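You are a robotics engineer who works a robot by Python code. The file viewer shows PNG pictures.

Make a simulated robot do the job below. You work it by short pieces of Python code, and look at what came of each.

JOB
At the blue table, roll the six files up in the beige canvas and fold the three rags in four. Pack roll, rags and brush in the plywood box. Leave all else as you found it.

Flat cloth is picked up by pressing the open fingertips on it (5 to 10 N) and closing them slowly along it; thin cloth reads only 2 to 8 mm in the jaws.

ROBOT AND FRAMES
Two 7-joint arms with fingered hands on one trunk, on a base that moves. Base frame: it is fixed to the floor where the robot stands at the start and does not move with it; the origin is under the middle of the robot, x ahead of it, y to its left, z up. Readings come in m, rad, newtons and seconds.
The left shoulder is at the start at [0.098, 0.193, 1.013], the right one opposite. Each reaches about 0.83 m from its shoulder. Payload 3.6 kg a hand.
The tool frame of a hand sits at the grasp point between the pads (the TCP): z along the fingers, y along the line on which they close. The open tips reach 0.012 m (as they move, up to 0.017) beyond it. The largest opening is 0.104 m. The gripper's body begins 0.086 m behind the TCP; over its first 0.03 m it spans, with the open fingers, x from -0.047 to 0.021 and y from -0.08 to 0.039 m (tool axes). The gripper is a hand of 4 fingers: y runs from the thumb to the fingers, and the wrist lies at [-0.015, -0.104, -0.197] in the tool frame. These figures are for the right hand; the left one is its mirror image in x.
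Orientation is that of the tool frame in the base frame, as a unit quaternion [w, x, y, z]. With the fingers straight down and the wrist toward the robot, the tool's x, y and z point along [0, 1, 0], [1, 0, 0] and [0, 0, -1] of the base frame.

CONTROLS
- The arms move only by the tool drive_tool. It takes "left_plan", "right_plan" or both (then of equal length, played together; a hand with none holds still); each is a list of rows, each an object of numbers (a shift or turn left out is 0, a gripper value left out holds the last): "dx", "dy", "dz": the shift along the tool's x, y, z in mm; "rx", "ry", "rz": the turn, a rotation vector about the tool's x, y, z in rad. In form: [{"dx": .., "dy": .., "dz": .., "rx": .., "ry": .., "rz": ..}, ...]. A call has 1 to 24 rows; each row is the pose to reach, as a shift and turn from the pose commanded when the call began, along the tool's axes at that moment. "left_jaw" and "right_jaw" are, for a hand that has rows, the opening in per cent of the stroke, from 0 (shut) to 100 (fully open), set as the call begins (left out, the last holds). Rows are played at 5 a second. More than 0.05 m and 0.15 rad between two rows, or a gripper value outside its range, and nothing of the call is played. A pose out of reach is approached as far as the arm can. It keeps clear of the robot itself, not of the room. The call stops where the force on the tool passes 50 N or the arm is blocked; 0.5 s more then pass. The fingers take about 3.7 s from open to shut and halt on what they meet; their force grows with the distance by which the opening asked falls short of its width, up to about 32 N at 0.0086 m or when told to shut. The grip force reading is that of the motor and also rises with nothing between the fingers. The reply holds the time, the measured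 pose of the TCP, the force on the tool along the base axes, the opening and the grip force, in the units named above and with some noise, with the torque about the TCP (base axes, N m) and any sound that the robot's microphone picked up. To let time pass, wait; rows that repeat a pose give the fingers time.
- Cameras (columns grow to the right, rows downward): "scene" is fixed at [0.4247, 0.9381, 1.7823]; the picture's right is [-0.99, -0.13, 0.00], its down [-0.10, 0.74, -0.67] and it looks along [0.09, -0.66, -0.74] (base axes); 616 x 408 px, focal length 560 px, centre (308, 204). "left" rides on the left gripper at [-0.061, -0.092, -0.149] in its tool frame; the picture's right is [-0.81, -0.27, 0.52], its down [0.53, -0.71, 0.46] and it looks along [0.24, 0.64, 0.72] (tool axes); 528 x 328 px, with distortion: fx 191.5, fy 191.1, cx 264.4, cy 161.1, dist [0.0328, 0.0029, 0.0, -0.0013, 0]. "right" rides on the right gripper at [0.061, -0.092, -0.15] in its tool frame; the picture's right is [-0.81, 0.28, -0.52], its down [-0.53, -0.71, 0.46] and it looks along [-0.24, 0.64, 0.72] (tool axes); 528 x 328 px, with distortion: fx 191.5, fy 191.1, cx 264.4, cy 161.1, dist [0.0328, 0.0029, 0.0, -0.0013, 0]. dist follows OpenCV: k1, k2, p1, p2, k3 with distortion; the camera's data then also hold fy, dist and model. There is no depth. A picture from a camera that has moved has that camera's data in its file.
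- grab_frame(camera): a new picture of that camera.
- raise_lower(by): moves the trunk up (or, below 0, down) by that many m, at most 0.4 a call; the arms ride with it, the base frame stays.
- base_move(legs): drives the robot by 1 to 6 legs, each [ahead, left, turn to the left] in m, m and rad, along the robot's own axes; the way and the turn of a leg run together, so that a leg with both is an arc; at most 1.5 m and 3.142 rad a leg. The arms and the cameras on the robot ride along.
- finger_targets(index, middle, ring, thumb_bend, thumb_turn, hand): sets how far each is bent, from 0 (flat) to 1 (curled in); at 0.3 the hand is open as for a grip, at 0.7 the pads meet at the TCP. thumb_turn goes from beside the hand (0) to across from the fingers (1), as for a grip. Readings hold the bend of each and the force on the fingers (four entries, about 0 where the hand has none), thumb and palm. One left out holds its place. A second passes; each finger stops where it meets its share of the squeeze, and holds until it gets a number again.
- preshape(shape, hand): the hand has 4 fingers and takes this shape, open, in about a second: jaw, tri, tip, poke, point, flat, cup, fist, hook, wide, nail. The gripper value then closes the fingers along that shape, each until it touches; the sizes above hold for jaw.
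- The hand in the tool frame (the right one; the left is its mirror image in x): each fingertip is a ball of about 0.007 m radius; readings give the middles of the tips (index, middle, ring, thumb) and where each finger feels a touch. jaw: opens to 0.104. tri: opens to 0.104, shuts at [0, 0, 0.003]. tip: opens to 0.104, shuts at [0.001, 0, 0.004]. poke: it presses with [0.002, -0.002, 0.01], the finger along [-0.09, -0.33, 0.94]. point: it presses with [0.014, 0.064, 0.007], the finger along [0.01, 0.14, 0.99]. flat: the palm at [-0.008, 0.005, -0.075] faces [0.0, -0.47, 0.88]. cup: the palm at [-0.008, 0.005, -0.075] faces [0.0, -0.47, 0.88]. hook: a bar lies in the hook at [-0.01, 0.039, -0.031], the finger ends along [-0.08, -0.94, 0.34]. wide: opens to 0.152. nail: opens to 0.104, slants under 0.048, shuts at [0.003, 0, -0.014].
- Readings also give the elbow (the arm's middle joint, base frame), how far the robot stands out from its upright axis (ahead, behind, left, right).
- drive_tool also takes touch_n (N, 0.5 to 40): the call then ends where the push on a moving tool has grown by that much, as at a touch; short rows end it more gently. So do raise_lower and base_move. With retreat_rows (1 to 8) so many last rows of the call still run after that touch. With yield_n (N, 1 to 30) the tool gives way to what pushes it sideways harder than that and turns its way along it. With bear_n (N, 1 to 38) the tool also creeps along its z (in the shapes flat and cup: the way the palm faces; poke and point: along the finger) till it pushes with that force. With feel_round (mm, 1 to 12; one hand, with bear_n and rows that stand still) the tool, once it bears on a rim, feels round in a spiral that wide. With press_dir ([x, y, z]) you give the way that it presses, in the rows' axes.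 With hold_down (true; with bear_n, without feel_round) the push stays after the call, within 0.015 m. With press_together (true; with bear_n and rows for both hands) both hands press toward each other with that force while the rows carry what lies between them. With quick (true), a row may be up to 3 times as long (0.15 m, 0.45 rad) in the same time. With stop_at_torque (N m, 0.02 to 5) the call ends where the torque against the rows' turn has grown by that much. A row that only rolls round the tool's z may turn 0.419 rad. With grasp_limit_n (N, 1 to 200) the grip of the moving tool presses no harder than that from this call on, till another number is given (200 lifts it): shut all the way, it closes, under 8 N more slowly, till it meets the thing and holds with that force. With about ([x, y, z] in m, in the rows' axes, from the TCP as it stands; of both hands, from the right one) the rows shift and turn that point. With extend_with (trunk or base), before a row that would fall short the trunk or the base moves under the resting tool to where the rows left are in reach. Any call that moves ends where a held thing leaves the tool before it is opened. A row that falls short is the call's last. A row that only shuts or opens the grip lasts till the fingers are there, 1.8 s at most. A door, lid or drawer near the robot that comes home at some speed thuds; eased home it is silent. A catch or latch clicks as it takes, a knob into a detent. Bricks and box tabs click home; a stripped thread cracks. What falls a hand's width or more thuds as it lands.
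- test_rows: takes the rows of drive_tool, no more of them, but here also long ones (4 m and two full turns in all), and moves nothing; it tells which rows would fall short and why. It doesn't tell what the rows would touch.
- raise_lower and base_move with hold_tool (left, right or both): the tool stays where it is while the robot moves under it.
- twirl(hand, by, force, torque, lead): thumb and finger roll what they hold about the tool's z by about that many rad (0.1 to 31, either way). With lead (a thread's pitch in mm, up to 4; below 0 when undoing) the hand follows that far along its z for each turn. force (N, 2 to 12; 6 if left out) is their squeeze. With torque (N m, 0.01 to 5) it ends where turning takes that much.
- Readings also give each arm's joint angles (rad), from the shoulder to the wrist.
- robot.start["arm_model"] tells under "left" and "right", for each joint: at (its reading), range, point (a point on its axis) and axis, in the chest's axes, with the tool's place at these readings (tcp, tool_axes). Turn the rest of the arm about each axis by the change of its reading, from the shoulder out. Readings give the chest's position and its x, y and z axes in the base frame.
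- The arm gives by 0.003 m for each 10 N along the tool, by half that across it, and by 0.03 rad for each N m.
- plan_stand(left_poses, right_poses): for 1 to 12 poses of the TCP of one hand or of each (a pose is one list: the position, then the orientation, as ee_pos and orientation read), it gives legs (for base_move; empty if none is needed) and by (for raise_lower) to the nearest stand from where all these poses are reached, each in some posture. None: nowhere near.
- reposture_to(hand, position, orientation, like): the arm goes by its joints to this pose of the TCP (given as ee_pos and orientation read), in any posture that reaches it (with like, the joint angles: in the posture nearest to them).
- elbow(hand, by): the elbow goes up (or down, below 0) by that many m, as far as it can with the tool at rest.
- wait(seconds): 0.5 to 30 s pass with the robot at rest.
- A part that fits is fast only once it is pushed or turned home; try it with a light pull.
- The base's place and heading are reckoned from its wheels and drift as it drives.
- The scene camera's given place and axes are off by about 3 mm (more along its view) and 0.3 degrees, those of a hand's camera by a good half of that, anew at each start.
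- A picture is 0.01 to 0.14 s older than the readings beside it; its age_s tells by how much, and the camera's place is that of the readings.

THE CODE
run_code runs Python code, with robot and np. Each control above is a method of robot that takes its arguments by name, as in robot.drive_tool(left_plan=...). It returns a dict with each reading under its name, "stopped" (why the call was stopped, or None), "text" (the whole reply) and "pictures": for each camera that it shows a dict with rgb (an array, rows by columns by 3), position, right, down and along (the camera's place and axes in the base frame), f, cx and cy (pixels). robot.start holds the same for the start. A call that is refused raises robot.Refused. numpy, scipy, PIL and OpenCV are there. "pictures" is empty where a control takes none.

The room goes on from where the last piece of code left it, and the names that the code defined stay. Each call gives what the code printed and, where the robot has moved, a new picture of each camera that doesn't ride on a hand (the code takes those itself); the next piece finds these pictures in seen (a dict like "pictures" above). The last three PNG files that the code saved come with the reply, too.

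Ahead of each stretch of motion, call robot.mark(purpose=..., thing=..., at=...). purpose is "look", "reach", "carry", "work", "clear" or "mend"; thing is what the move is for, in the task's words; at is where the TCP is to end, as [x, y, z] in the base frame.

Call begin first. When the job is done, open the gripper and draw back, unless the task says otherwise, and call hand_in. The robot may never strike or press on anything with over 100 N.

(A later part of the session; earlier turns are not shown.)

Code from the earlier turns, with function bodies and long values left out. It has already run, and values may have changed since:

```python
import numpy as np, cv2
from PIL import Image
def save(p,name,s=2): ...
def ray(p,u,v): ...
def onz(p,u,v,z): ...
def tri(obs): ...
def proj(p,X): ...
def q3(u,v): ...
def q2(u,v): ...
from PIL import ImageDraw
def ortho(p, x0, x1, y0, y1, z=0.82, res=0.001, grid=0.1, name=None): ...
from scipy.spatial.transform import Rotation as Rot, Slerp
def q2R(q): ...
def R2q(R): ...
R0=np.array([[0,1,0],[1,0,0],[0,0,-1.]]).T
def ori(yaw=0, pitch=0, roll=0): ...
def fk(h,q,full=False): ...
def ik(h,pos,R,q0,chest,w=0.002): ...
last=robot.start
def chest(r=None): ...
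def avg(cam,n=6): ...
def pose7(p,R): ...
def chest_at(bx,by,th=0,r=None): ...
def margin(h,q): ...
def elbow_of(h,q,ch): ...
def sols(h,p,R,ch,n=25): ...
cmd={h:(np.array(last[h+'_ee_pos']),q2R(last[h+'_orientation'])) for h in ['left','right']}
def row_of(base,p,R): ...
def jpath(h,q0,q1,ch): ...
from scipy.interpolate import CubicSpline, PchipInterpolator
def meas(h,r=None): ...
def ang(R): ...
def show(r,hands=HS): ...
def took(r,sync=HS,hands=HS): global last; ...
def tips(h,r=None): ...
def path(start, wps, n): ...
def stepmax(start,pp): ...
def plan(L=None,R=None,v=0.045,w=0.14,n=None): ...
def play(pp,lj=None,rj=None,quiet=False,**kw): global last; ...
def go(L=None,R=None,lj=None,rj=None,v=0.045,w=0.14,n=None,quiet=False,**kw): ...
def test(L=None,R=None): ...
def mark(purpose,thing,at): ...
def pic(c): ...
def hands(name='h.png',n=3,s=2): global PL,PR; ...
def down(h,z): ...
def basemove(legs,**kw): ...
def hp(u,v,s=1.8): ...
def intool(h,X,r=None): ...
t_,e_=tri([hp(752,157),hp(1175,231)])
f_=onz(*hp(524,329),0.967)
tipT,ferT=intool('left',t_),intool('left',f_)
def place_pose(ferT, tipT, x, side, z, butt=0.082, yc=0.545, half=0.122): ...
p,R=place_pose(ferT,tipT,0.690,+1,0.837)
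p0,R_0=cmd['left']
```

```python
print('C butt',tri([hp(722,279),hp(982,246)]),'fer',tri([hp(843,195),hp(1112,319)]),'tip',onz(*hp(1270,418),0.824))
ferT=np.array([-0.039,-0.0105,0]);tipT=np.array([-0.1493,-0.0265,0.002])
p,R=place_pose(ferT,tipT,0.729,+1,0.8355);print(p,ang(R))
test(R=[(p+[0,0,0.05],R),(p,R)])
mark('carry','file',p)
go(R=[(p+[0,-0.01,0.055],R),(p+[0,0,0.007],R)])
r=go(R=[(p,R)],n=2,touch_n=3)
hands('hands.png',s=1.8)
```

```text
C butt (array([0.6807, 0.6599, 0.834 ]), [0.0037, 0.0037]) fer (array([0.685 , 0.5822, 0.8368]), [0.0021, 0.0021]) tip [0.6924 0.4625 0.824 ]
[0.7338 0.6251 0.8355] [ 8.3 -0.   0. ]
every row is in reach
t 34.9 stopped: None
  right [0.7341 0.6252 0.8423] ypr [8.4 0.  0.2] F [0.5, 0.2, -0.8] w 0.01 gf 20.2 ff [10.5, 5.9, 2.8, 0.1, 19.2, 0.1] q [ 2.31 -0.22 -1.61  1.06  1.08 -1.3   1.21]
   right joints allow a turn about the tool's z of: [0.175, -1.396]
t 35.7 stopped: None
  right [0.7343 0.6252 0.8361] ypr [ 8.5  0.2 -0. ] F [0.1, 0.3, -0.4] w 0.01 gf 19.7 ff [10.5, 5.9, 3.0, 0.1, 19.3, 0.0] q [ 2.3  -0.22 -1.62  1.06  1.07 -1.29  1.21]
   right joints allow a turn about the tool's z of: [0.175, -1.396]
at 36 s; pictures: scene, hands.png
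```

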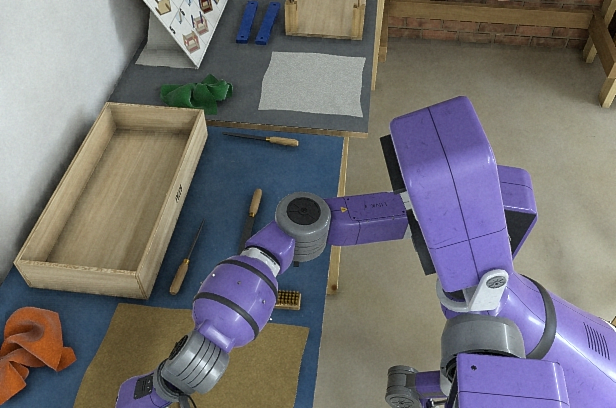

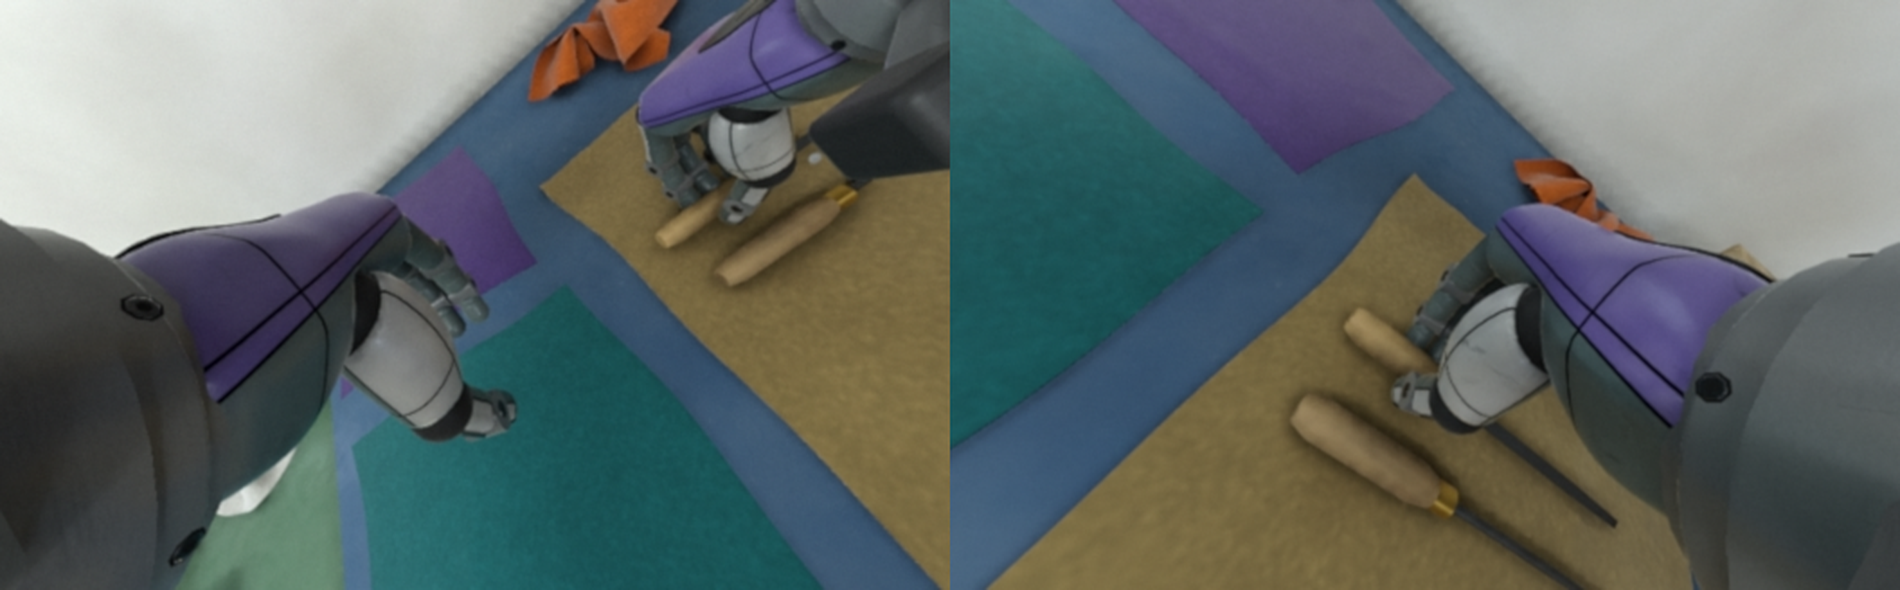

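```python
p0,R_0=cmd['right']
go(R=[(p0+[-0.006,0,-0.0012],R_0)],n=2,quiet=True)
mark('clear','file',p0+[0,0,0.05])
go(R=down('right',0.8345),rj=31,n=4,quiet=True)
p0,R_0=cmd['right'];pl,Rl=cmd['left']
hF=np.array([0.632,-0.118,0.90]);RF=ori(-87)
hA=np.array([0.765,0.312,0.935]);RA=ori(-10,8)
W=dict(R=[(p0+[0,0,0.04],R_0),((0.70,0.45,0.94),ori(-5)),((0.65,0.02,0.95),ori(-70)),(hF,RF)],L=[(pl+[0,0,0.02],Rl),((0.72,0.55,0.96),ori(-8,4)),(hA,RA)])
test(**W)
pp=plan(**W);print(len(pp['left']),np.round([np.linalg.norm(a[0]-b[0]) for a,b in zip(pp['left'],pp['right'])],2))
```

```text
every row is in reach
30 [0.2  0.2  0.2  0.2  0.19 0.2  0.2  0.21 0.22 0.24 0.24 0.25 0.26 0.27 0.28 0.3  0.32 0.35 0.37 0.38 0.4  0.41 0.42 0.43 0.43 0.44 0.44 0.45 0.45
 0.45]
at 39 s; pictures: scene
```

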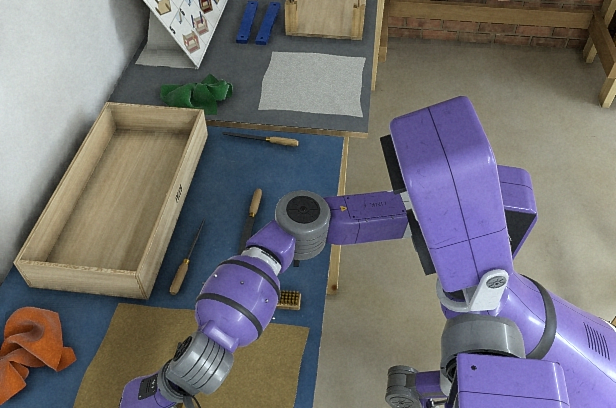

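```python
def path(start,wps,n):
    Ps=np.array([start[0]]+[np.array(w[0],float) for w in wps]);Rs=[start[1]]+[w[1] for w in wps]
    d=[max(np.linalg.norm(Ps[i+1]-Ps[i]),0.33*Rot.from_matrix(Rs[i].T@Rs[i+1]).magnitude(),1e-4) for i in range(len(wps))]
    s=np.r_[0,np.cumsum(d)];s/=s[-1]
    f=PchipInterpolator(s,Ps);sl=Slerp(s,Rot.from_matrix(np.array(Rs)))
    g=np.linspace(0,1,300);G=f(g);RG=sl(g)
    ds=np.maximum(np.linalg.norm(np.diff(G,axis=0),axis=1),0.33*(RG[:-1].inv()*RG[1:]).magnitude())+1e-9
    a=np.r_[0,np.cumsum(ds)];a/=a[-1]
    k=np.arange(n);vel=np.minimum(1,np.minimum((k+1)/2.6,(n-k)/3.2));u=np.cumsum(vel);u/=u[-1]
    u=np.clip(np.interp(u,a,g),0,1)
    return [(f(x),sl(x).as_matrix()) for x in u]
pp=plan(**W,v=0.049,w=0.147);print(len(pp['left']),np.round([np.linalg.norm(a[0]-b[0]) for a,b in zip(pp['left'],pp['right'])],2))
mark('reach','files',hF)
play(pp,lj=35,rj=35)
hands('hands.png',s=1.8)
a=ortho(PL,0.55,0.9,0.1,0.45,z=0.831,res=0.0005,grid=0.05);b=ortho(PR,0.5,0.85,-0.25,0.1,z=0.831,res=0.0005,grid=0.05)
Image.fromarray(np.hstack([np.array(a)[:700],np.array(b)[:700]])).save('top.png')
```

```text
19 [0.2  0.18 0.19 0.2  0.21 0.23 0.25 0.26 0.28 0.3  0.32 0.34 0.36 0.38 0.4  0.42 0.44 0.45 0.45]
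t 42.8 stopped: None
  left [0.7649 0.3123 0.9344] ypr [-10.1   7.8   0.2] F [-0.3, 0.5, 0.4] w 0.0366 gf 0.1 ff [0.0, 0.1, 0.0, 0.0, 0.1, 0.0] q [ 2.3   0.06 -1.33  1.33  0.89 -1.45  1.06]
  right [ 0.632  -0.1179  0.8998] ypr [-87.1  -0.1  -0.2] F [0.0, 0.3, -0.3] w 0.0348 gf 0.0 ff [0.0, 0.0, 0.1, 0.0, 0.0, 0.1] q [ 2.49  1.29 -1.64  1.54  0.98 -1.85  1.62]
   left joints allow a turn about the tool's z of: [1.571, -0.873] | right joints allow a turn about the tool's z of: [1.222, -2.618]
at 43 s; pictures: scene, hands.png, top.png
```

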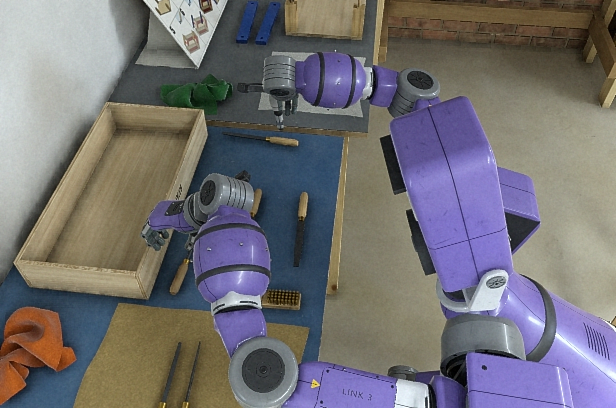

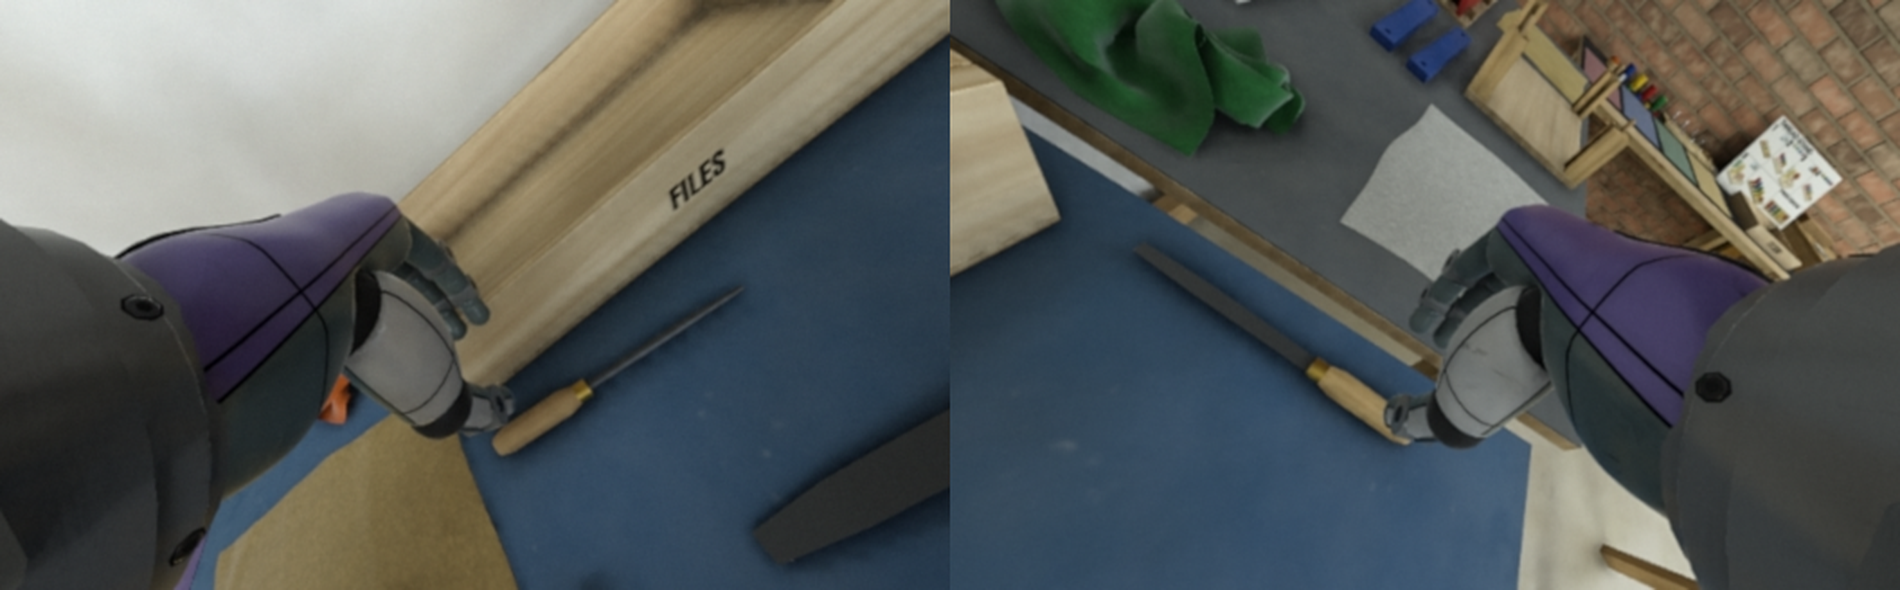

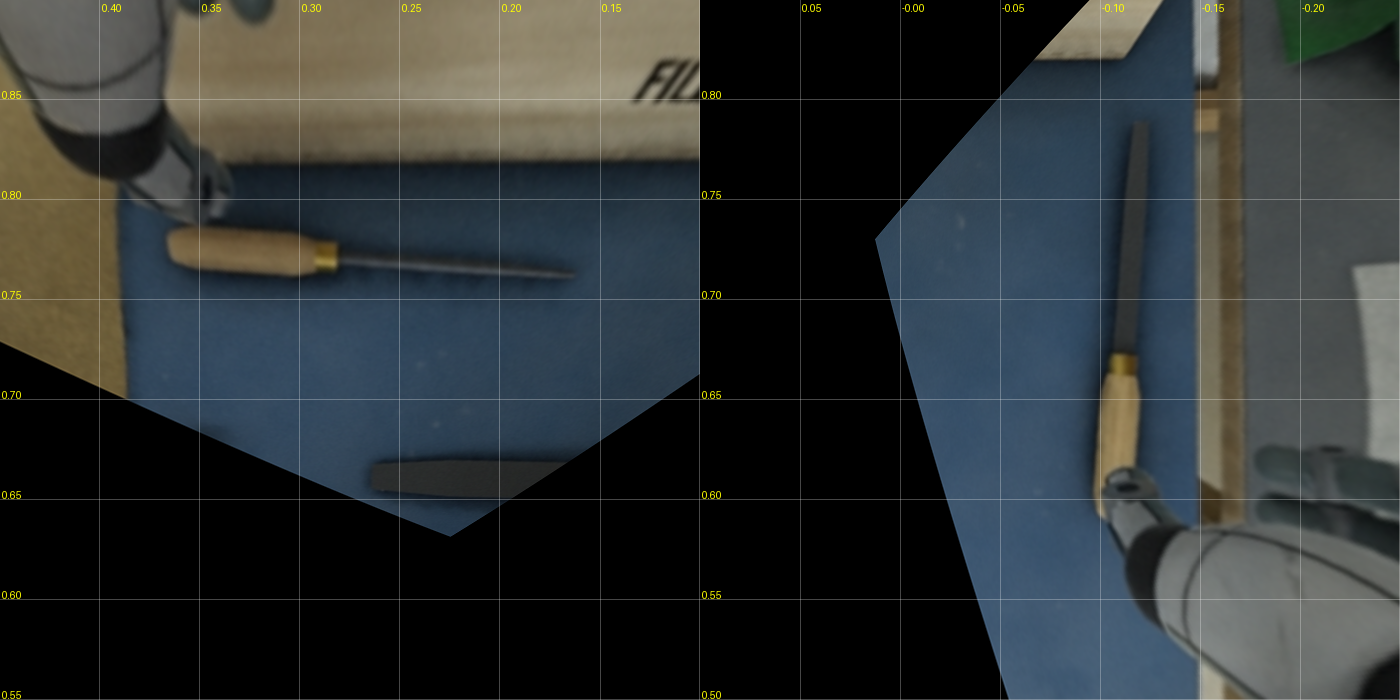

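```python
S1=avg('scene',6)
def sideview(p,y,x0,x1,z0,z1,res=0.0004,name=None,grid=0.02):
    xs=np.arange(x1,x0,-res);zs=np.arange(z1,z0,-res);Z,X=np.meshgrid(zs,xs,indexing='ij')
    uv,d=proj(p,np.c_[X.ravel(),np.full(X.size,y),Z.ravel()]);uv[d<0.01]=-100
    im=Image.fromarray(cv2.remap(np.ascontiguousarray(p['rgb']),uv[:,0].reshape(X.shape).astype(np.float32),uv[:,1].reshape(X.shape).astype(np.float32),cv2.INTER_CUBIC))
    dr=ImageDraw.Draw(im,'RGBA')
    for g in np.arange(np.ceil(x0/grid)*grid,x1,grid):
        c=(x1-g)/res;dr.line([(c,0),(c,im.height)],fill=(255,255,255,70));dr.text((c+2,2),'%.2f'%g,fill=(255,255,0,255))
    for g in np.arange(np.ceil(z0/grid)*grid,z1,grid):
        r=(z1-g)/res;dr.line([(0,r),(im.width,r)],fill=(255,255,255,70));dr.text((2,r-11),'%.2f'%g,fill=(255,255,0,255))
    if name: im.save(name)
    return im
sideview(S1,0.32,0.62,0.88,0.88,1.16,name='side.png');print(tips('left'))
```

```text
[[0.7888 0.302  0.9341]
 [0.7925 0.3183 0.9347]
 [0.7946 0.3351 0.939 ]
 [0.74   0.3164 0.9278]]
at 43 s; pictures: side.png
```

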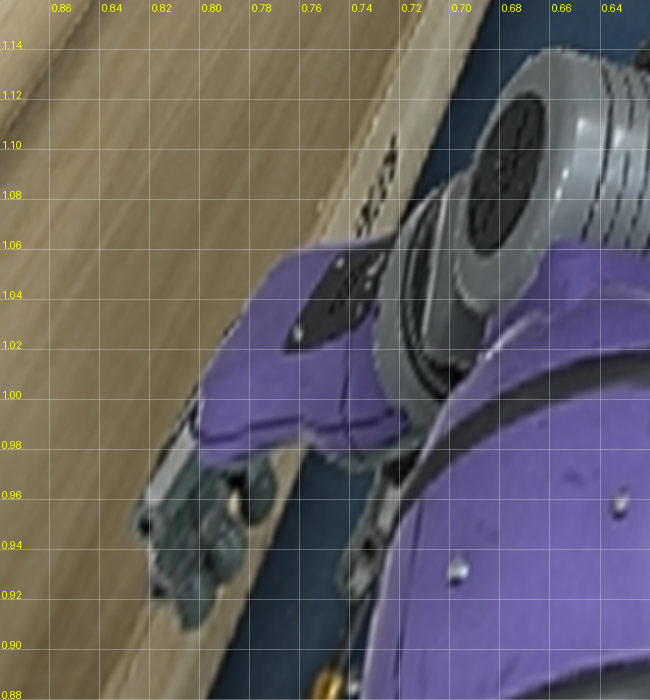

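```python
gF=np.array([0.636,-0.1095,0.8338]);RF=ori(-88)
gA=np.array([0.7695,0.320,0.8365]);RA=ori(-2,10)
mark('reach','files',gA)
r=go(L=[(gA+[0,0,0.075],RA),(gA+[0,0,0.012],RA)],R=[(gF+[0,0,0.04],RF),(gF+[0,0,0.012],RF)],n=6,quiet=True)
print(last['left_ft_force'],last['right_ft_force'],last['left_finger forces'],last['right_finger forces'])
r=go(L=[(gA,RA)],R=[(gF,RF)],n=3,touch_n=3)
if not r['stopped']:
    go(L=[(gA+[0.002,0,-0.0015],RA)],R=[(gF,RF)],lj=0,rj=0,n=5,grasp_limit_n=18)
hands('hands.png',s=1.8)
```

```text
[0.4, 0.1, 0.6] [0.1, 0.3, -0.3] [0.1, 0.1, 0.0, 0.0, 0.0, 0.0] [0.0, 0.0, 0.1, 0.0, 0.1, 0.0]
t 45.6 stopped: None
  left [0.7694 0.3201 0.837 ] ypr [-2.1 10.1  0. ] F [-0.1, 0.2, 2.5] w 0.0366 gf 0.1 ff [0.0, 0.0, 0.1, 0.1, 1.8, 0.1] q [ 2.14  0.07 -1.46  1.4   0.68 -1.42  1.31]
  right [ 0.6357 -0.1094  0.834 ] ypr [-88.1  -0.   -0.2] F [0.3, 0.0, 0.2] w 0.0348 gf 0.1 ff [0.0, 0.0, 0.0, 0.0, 0.1, 0.0] q [ 2.34  1.3  -1.66  1.58  0.97 -1.74  1.76]
   left joints allow a turn about the tool's z of: [1.745, -0.873] | right joints allow a turn about the tool's z of: [1.396, -2.793]
t 48.1 stopped: None
  left [0.7703 0.3201 0.837 ] ypr [-2.1 10.2  0. ] F [-1.0, -0.4, 4.6] w 0.0107 gf 18.2 ff [8.5, 5.5, 1.8, 0.0, 16.9, 0.1] q [ 2.14  0.07 -1.46  1.4   0.68 -1.42  1.31]
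  right [ 0.6355 -0.1095  0.8341] ypr [-88.1  -0.   -0.2] F [0.4, 0.0, 0.3] w 0.0111 gf 18.7 ff [9.4, 5.9, 1.9, 0.1, 17.6, 0.0] q [ 2.34  1.3  -1.66  1.58  0.97 -1.74  1.76]
   left joints allow a turn about the tool's z of: [1.745, -0.873] | right joints allow a turn about the tool's z of: [1.396, -2.793]
at 48 s; pictures: scene, hands.png
```

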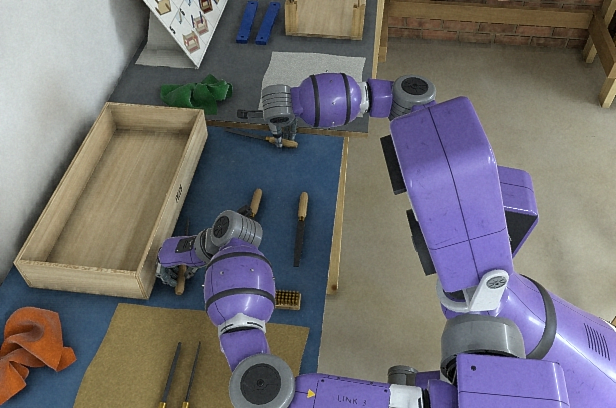

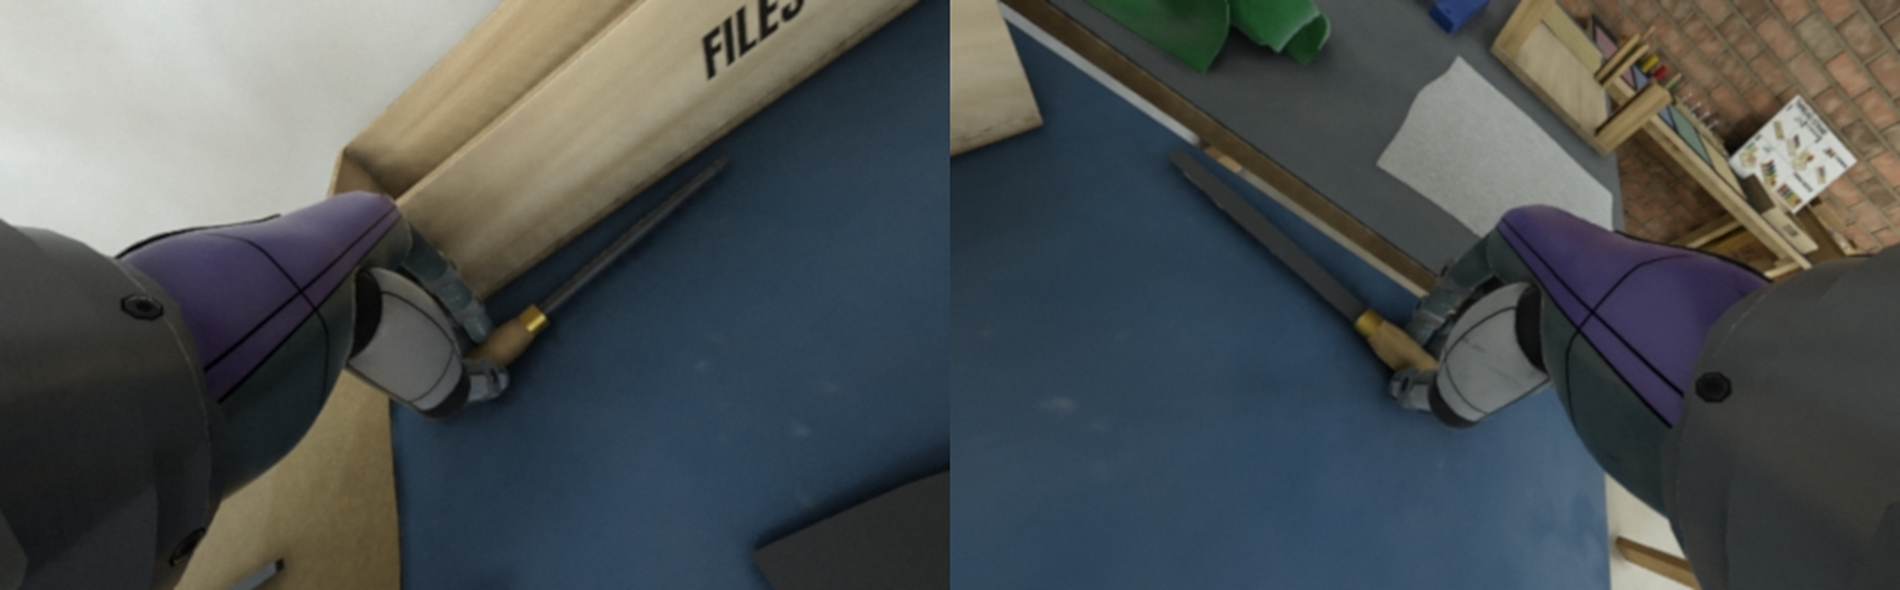

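```python
pl,Rl=cmd['left'];pr,Rr=cmd['right']
W=dict(L=[(pl+[-0.01,0,0.04],Rl),((0.73,0.38,0.95),ori(-8,5)),((0.69,0.79,0.94),ori(-10))],R=[(pr+[0,0,0.05],Rr),((0.635,-0.04,0.955),ori(-70)),((0.68,0.30,0.94),ori(0)),((0.704,0.465,0.885),ori(12))])
test(**W)
pp=plan(**W,v=0.047);print(len(pp['left']),np.round([np.linalg.norm(a[0]-b[0]) for a,b in zip(pp['left'],pp['right'])],2))
print(np.round([a[0][2]-b[0][2] for a,b in zip(pp['left'],pp['right'])],2));print([ang(b[1])[0] for b in pp['right']])
```

```text
every row is in reach
18 [0.45 0.45 0.43 0.42 0.41 0.4  0.4  0.39 0.38 0.38 0.37 0.36 0.36 0.35 0.34 0.33 0.33 0.33]
[-0.   -0.01 -0.02 -0.02 -0.01 -0.   -0.   -0.   -0.    0.    0.    0.    0.01  0.01  0.03  0.04  0.05  0.05]
[np.float64(-88.0), np.float64(-87.4), np.float64(-79.9), np.float64(-72.5), np.float64(-64.5), np.float64(-56.5), np.float64(-48.5), np.float64(-40.5), np.float64(-32.5), np.float64(-24.5), np.float64(-16.5), np.float64(-8.5), np.float64(-0.4), np.float64(3.2), np.float64(6.4), np.float64(9.2), np.float64(11.1), np.float64(12.0)]
at 48 s; pictures: scene
```

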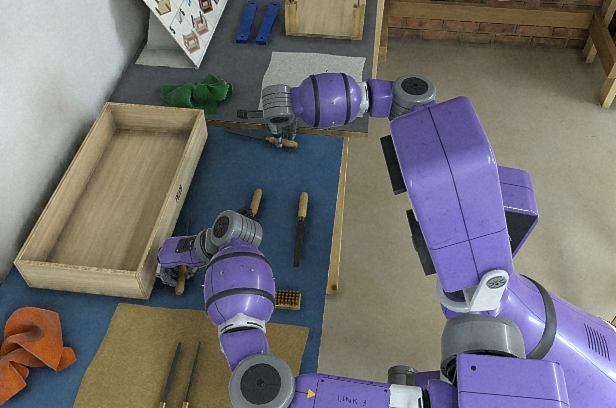

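```python
mark('carry','files',(0.704,0.465,0.84))
play(pp)
hands('hands.png',s=1.8)
```

```text
t 49.2 stopped: stopped in row 4 (left hand): the held thing left the tool; the commanded pose is now the measured one
  left [0.7506 0.3303 0.9065] ypr [-4.   8.2  0.4] F [0.7, -0.3, 1.0] w 0.0 gf 5.3 ff [0.0, 0.1, 0.1, 0.1, 0.0, 0.0] q [ 2.27  0.11 -1.39  1.47  0.84 -1.52  1.24]
  right [ 0.6356 -0.0866  0.926 ] ypr [-79.6  -0.1  -0.1] F [0.3, -0.2, -0.7] w 0.0107 gf 17.7 ff [9.4, 6.1, 2.0, 0.1, 17.5, 0.1] q [ 2.53  1.28 -1.6   1.63  1.01 -1.88  1.55]
   left joints allow a turn about the tool's z of: [1.92, -1.047] | right joints allow a turn about the tool's z of: [1.222, -2.793] | stopped in row 4 (left hand): the held thing left the tool; the commanded pose is now the measured one
at 50 s; pictures: scene, hands.png
```

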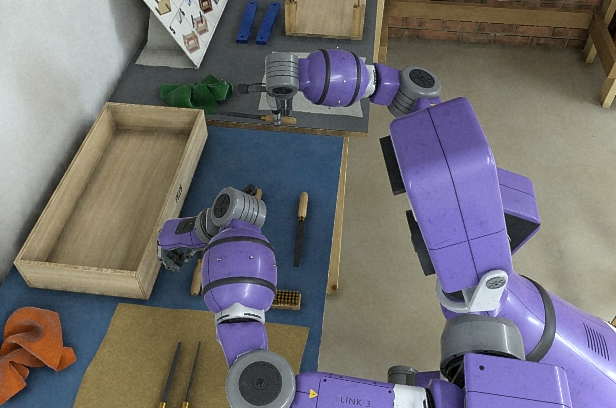

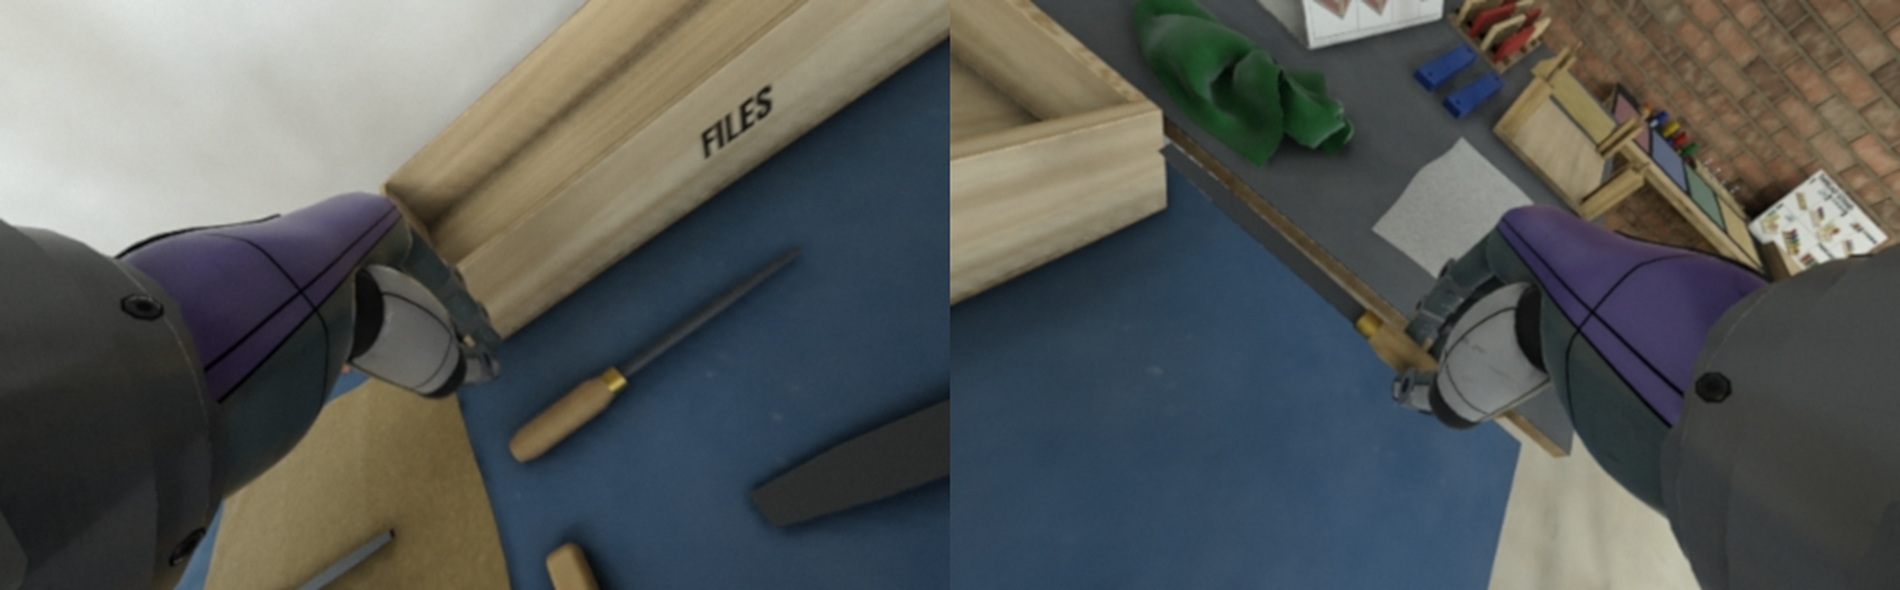

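```python
b_=onz(*hp(516,452),0.831);f_=onz(*hp(615,379),0.830);t_=onz(*hp(801,249),0.824);print(b_,f_,t_)
print(np.degrees(np.arctan2(*(f_-b_)[[0,1]]*[1,-1])))
print('F tip',intool('right',onz(*hp(1163,148),0.924)),'fer',intool('right',onz(*hp(1368,324),0.924)))
```

```text
[0.7341 0.3596 0.831 ] [0.7417 0.2821 0.83  ] [0.7551 0.1552 0.824 ]
5.646733064496927
F tip [0.154  0.0265 0.0017] fer [0.0329 0.001  0.0019]
at 50 s; pictures: none, as the robot has not moved
```

```python
gA=np.array([0.7385,0.316,0.8328]);RA=ori(0)
mark('mend','file',gA)
go(L=[(gA+[0,0,0.035],RA),(gA+[0,0,0.006],RA)],lj=38,n=8,quiet=True)
r=go(L=[(gA,RA)],n=2,touch_n=3,quiet=True)
go(L=[(gA,RA)],lj=0,n=1,grasp_limit_n=20)
print(last['left_fingertips'])
hands('hands.png',s=1.8)
```

```text
t 54.4 stopped: None
  left [0.7379 0.3162 0.8332] ypr [0.  0.2 0. ] F [0.0, 0.3, 0.7] w 0.0078 gf 20.0 ff [13.1, 4.1, 3.7, 0.1, 21.0, 0.0] q [ 2.15  0.03 -1.41  1.37  0.84 -1.53  1.29]
   left joints allow a turn about the tool's z of: [1.745, -0.873]
[[-0.007, 0.011, 0.0049], [0.0112, 0.0095, 0.003], [0.0276, 0.007, 0.0001], [-0.0016, -0.0166, 0.0031]]
at 54 s; pictures: scene, hands.png
```

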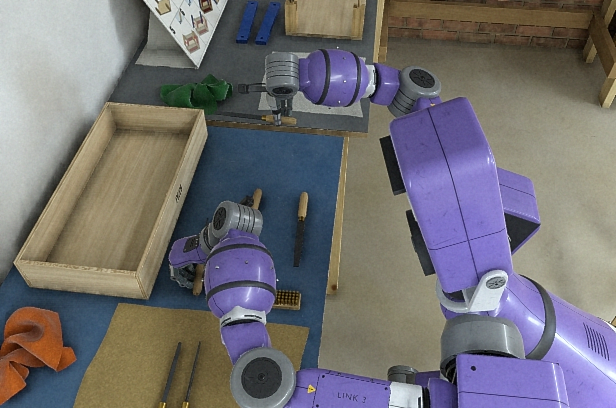

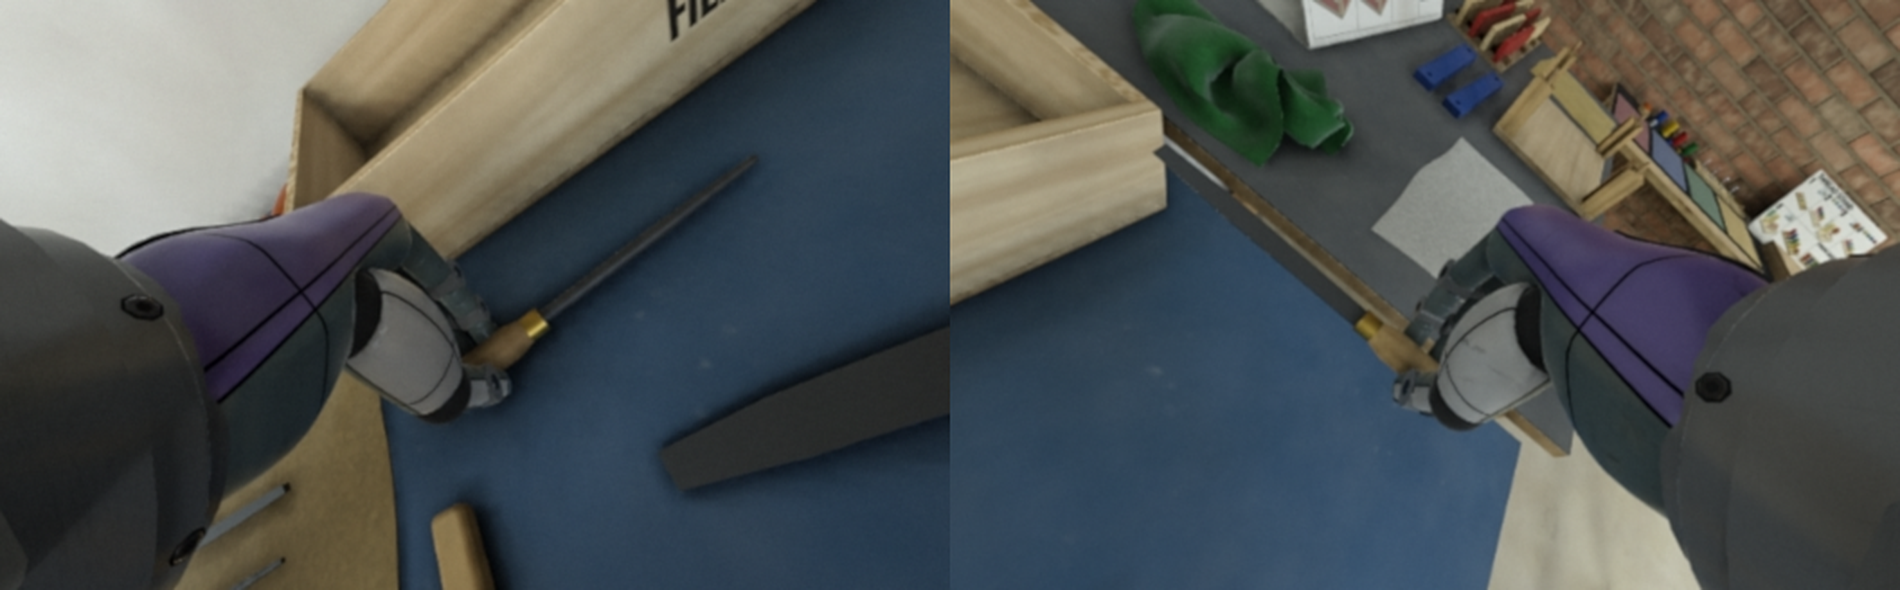

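```python
pl,Rl=cmd['left'];pr,Rr=cmd['right']
W=dict(L=[(pl+[0,0,0.03],Rl),((0.735,0.38,0.895),ori(-4)),((0.70,0.80,0.90),ori(-6))],R=[((0.635,-0.04,0.94),ori(-62)),((0.68,0.27,0.915),ori(-8)),((0.704,0.465,0.875),ori(-12))])
pp=plan(**W,v=0.045);print(len(pp['left']),np.round([np.linalg.norm(a[0]-b[0]) for a,b in zip(pp['left'],pp['right'])],2))
mark('carry','files',(0.704,0.465,0.84))
play(pp)
hands('hands.png',s=1.8)
```

```text
17 [0.42 0.41 0.41 0.42 0.42 0.41 0.4  0.39 0.38 0.37 0.37 0.36 0.35 0.35 0.34 0.34 0.34]
t 58.5 stopped: stopped in row 17 (left hand): the held thing left the tool; the commanded pose is now the measured one
  left [0.6995 0.8007 0.8999] ypr [-5.8  0.2  0. ] F [-0.1, 0.3, 0.7] w 0.0 gf 0.0 ff [0.0, 0.1, 0.1, 0.1, 0.0, 0.0] q [ 2.07  1.29 -1.11  1.72  1.37 -1.27  0.32]
  right [0.7033 0.4654 0.8752] ypr [-11.8   0.2  -0.1] F [0.2, 0.2, -0.6] w 0.0115 gf 17.9 ff [8.5, 7.2, 1.7, 0.0, 17.9, 0.0] q [ 2.41  0.23 -1.6   1.66  1.1  -1.61  1.62]
   left joints allow a turn about the tool's z of: [1.745, -2.793] | right joints allow a turn about the tool's z of: [1.396, -2.618] | stopped in row 17 (left hand): the held thing left the tool; the commanded pose is now the measured one
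at 59 s; pictures: scene, hands.png
```

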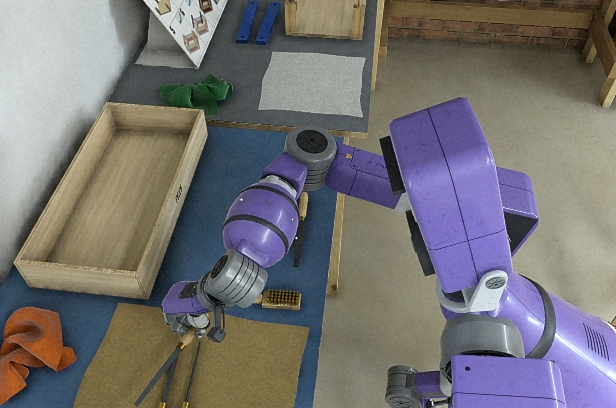

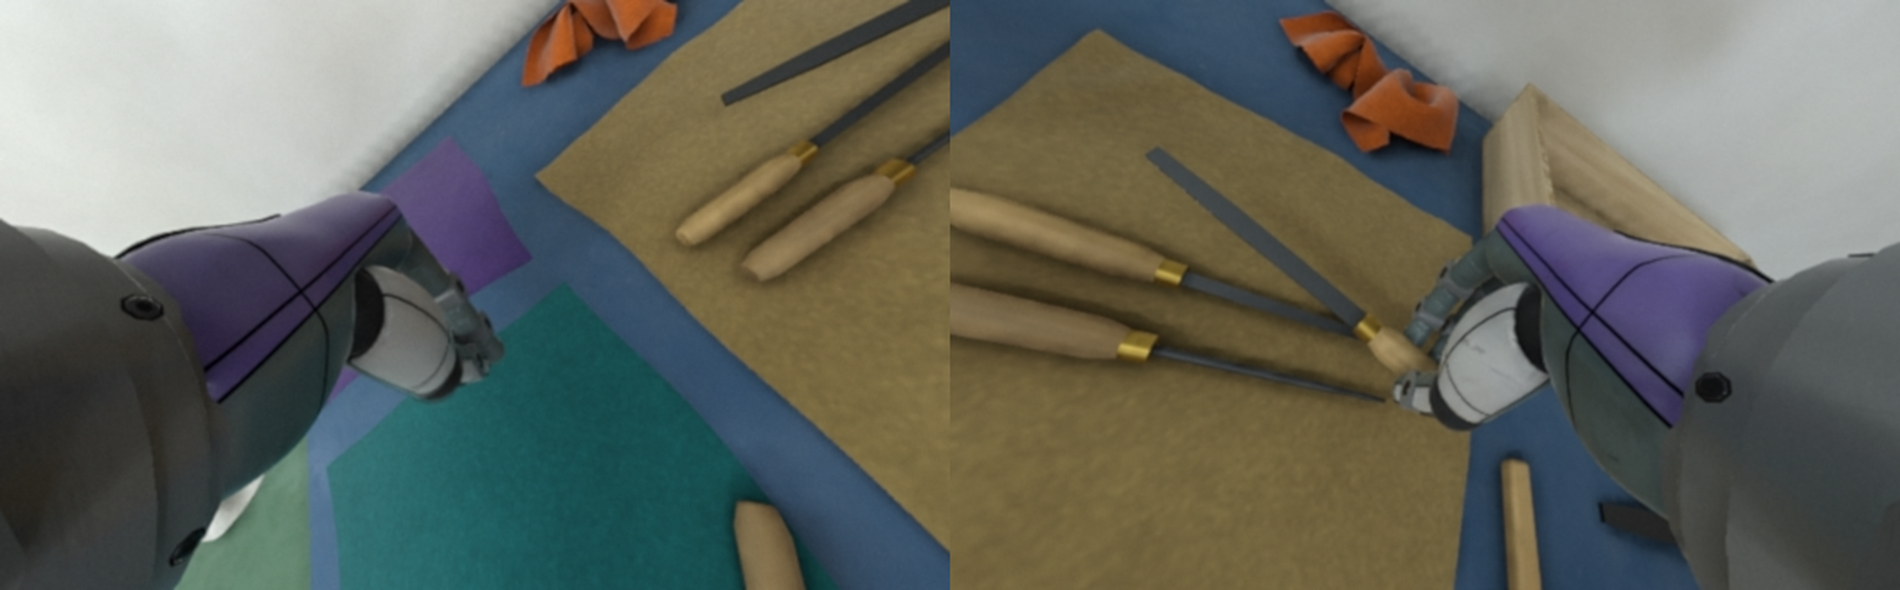

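```python
print('A butt',onz(*hp(757,508),0.831),onz(*hp(772,585),0.831))
cb=onz(*hp(752,274),0.832);cf,_=tri([hp(895,171),hp(1137,346)]);eb=onz(*hp(683,239),0.832);ef,_=tri([hp(803,153),hp(1171,272)])
print('C',cb,cf,onz(*hp(1385,400),0.824),'E',eb,ef)
t_,e_=tri([hp(725,100),hp(1153,153)]);print(t_,e_)
tipT=intool('right',t_);ferT=intool('right',onz(*hp(1367,326),0.873));print(tipT,ferT)
p,R=place_pose(ferT,tipT,0.706,-1,0.836);print(p,ang(R))
```

```text
A butt [0.5998 0.7382 0.831 ] [0.5791 0.7532 0.831 ]
C [0.6838 0.6583 0.832 ] [0.6838 0.584  0.8392] [0.6926 0.4604 0.824 ] E [0.7264 0.6645 0.832 ] [0.7224 0.5899 0.8374]
[0.753  0.6101 0.8795] [0.0028, 0.0028]
[ 0.1518  0.0192 -0.0047] [ 0.0329 -0.0006  0.0021]
[0.712  0.4726 0.836 ] [ 9.5 -0.   0. ]
at 59 s; pictures: none, as the robot has not moved
```

```python
p=np.array([0.7115,0.4726,0.8375]);R=ori(10.5)
mark('carry','file',p)
go(R=[(p+[0,0,0.022],R),(p+[0,0,0.008],R)],quiet=True)
r=go(R=[(p,R)],n=2,touch_n=2.5)
hands('hands.png',s=1.8)
```

```text
t 61.1 stopped: None
  right [0.7116 0.4725 0.8371] ypr [10.6  0.2 -0. ] F [0.3, 0.3, -0.7] w 0.0115 gf 17.8 ff [8.6, 6.8, 1.1, 0.0, 17.2, 0.1] q [ 2.32  0.32 -1.62  1.7   1.05 -1.32  1.28]
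   right joints allow a turn about the tool's z of: [1.745, -2.094]
at 62 s; pictures: scene, hands.png
```

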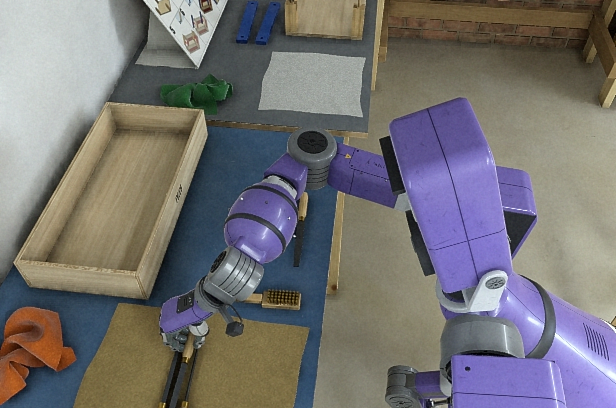

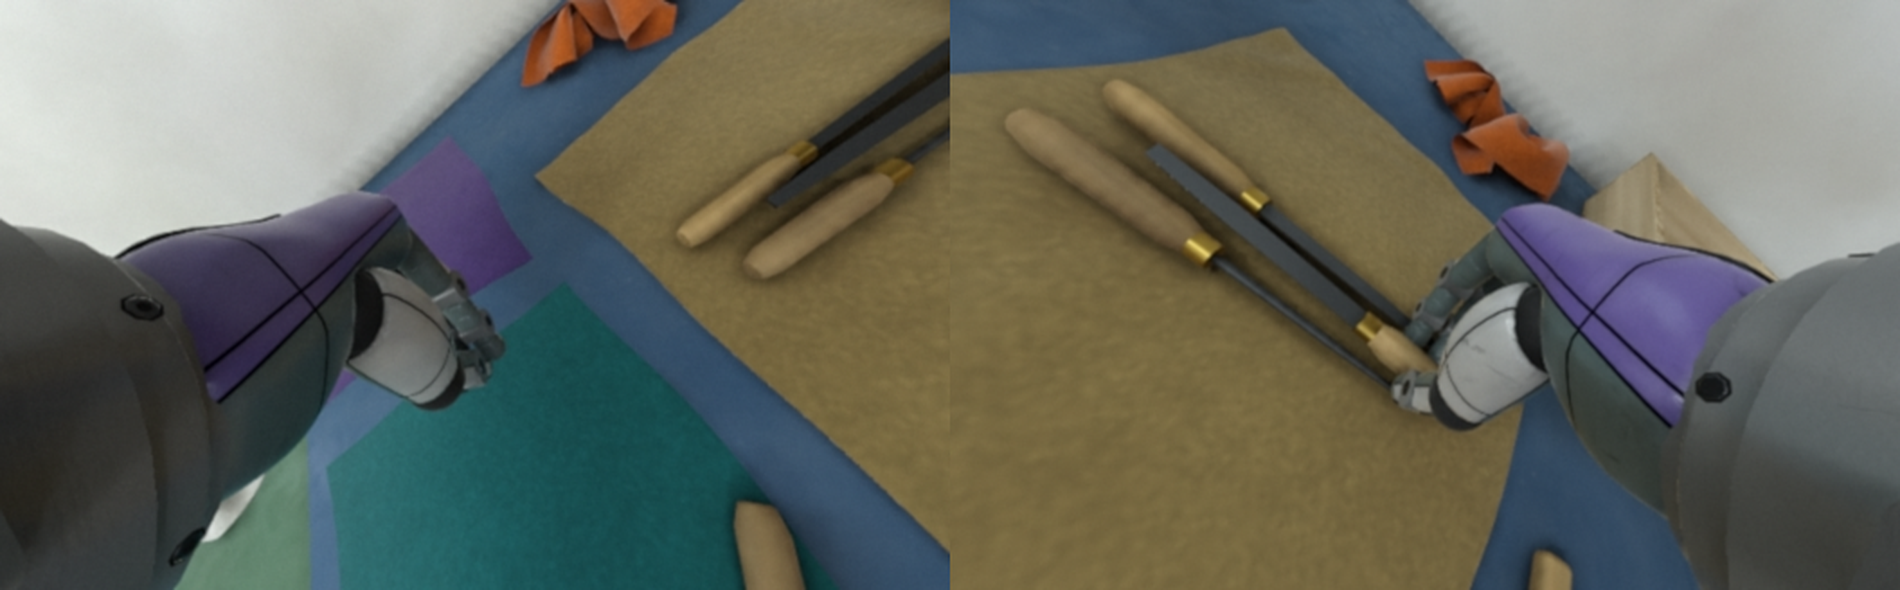

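```python
mark('clear','file',cmd['right'][0]+[0,0,0.04])
go(R=down('right',0.8365),rj=29,n=4,quiet=True)
pl,Rl=cmd['left'];pr,Rr=cmd['right']
hB=np.array([0.659,0.103,0.875]);RB=ori(6)
hA=np.array([0.57,0.765,0.92]);RA=ori(-126)
W=dict(R=[(pr+[0,0,0.04],Rr),((0.68,0.30,0.91),ori(8)),(hB,RB)],L=[((0.64,0.79,0.93),ori(-60)),(hA,RA)])
test(**W)
q,e=ik('left',(0.57,0.765,0.833),ori(-126),np.array(last['left_joint angles']),chest());print(q,e)
test(L=[((0.64,0.79,0.93),ori(-60)),(hA,RA),((0.57,0.765,0.833),RA)])
```

```text
every row is in reach
[ 1.8238  1.1529 -0.9593  1.5154  2.0547 -1.9554 -1.697 ] 6.003549950201269e-05
every row is in reach
at 64 s; pictures: scene
```

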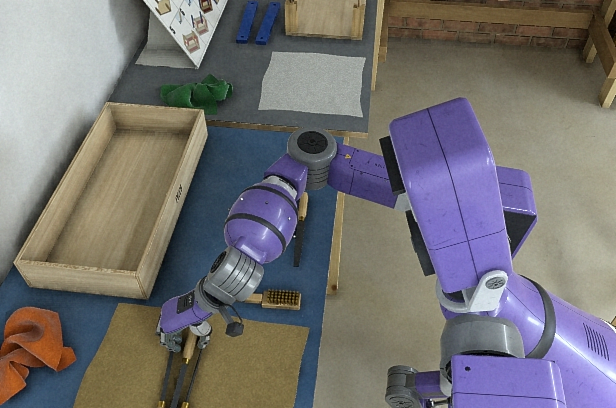

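```python
mark('mend','file',hA)
go(**W,lj=38,rj=38)
hands('hands.png',s=1.8)
a=ortho(PL,0.38,0.73,0.6,0.95,z=0.831,res=0.0005,grid=0.05);b=ortho(PR,0.48,0.83,0.0,0.35,z=0.831,res=0.0005,grid=0.05)
Image.fromarray(np.hstack([np.array(a)[:700],np.array(b)[:700]])).save('top.png')
```

```text
t 67.5 stopped: None
  left [0.5702 0.7647 0.9206] ypr [-126.    -0.     0.1] F [0.3, 0.3, 0.4] w 0.0396 gf 0.1 ff [0.0, 0.0, 0.0, 0.0, 0.0, 0.1] q [ 2.3   1.16 -1.34  1.45  2.25 -2.01 -1.64]
  right [0.6589 0.1029 0.8757] ypr [ 6.2 -0.   0. ] F [0.1, 0.4, 0.0] w 0.0392 gf 0.1 ff [0.1, 0.1, 0.1, 0.0, 0.1, 0.1] q [ 2.35  1.38 -1.52  1.99  1.34 -1.16  0.56]
   left joints allow a turn about the tool's z of: [0.873, -3.142] | right joints allow a turn about the tool's z of: [2.793, -3.142]
at 68 s; pictures: scene, hands.png, top.png
```

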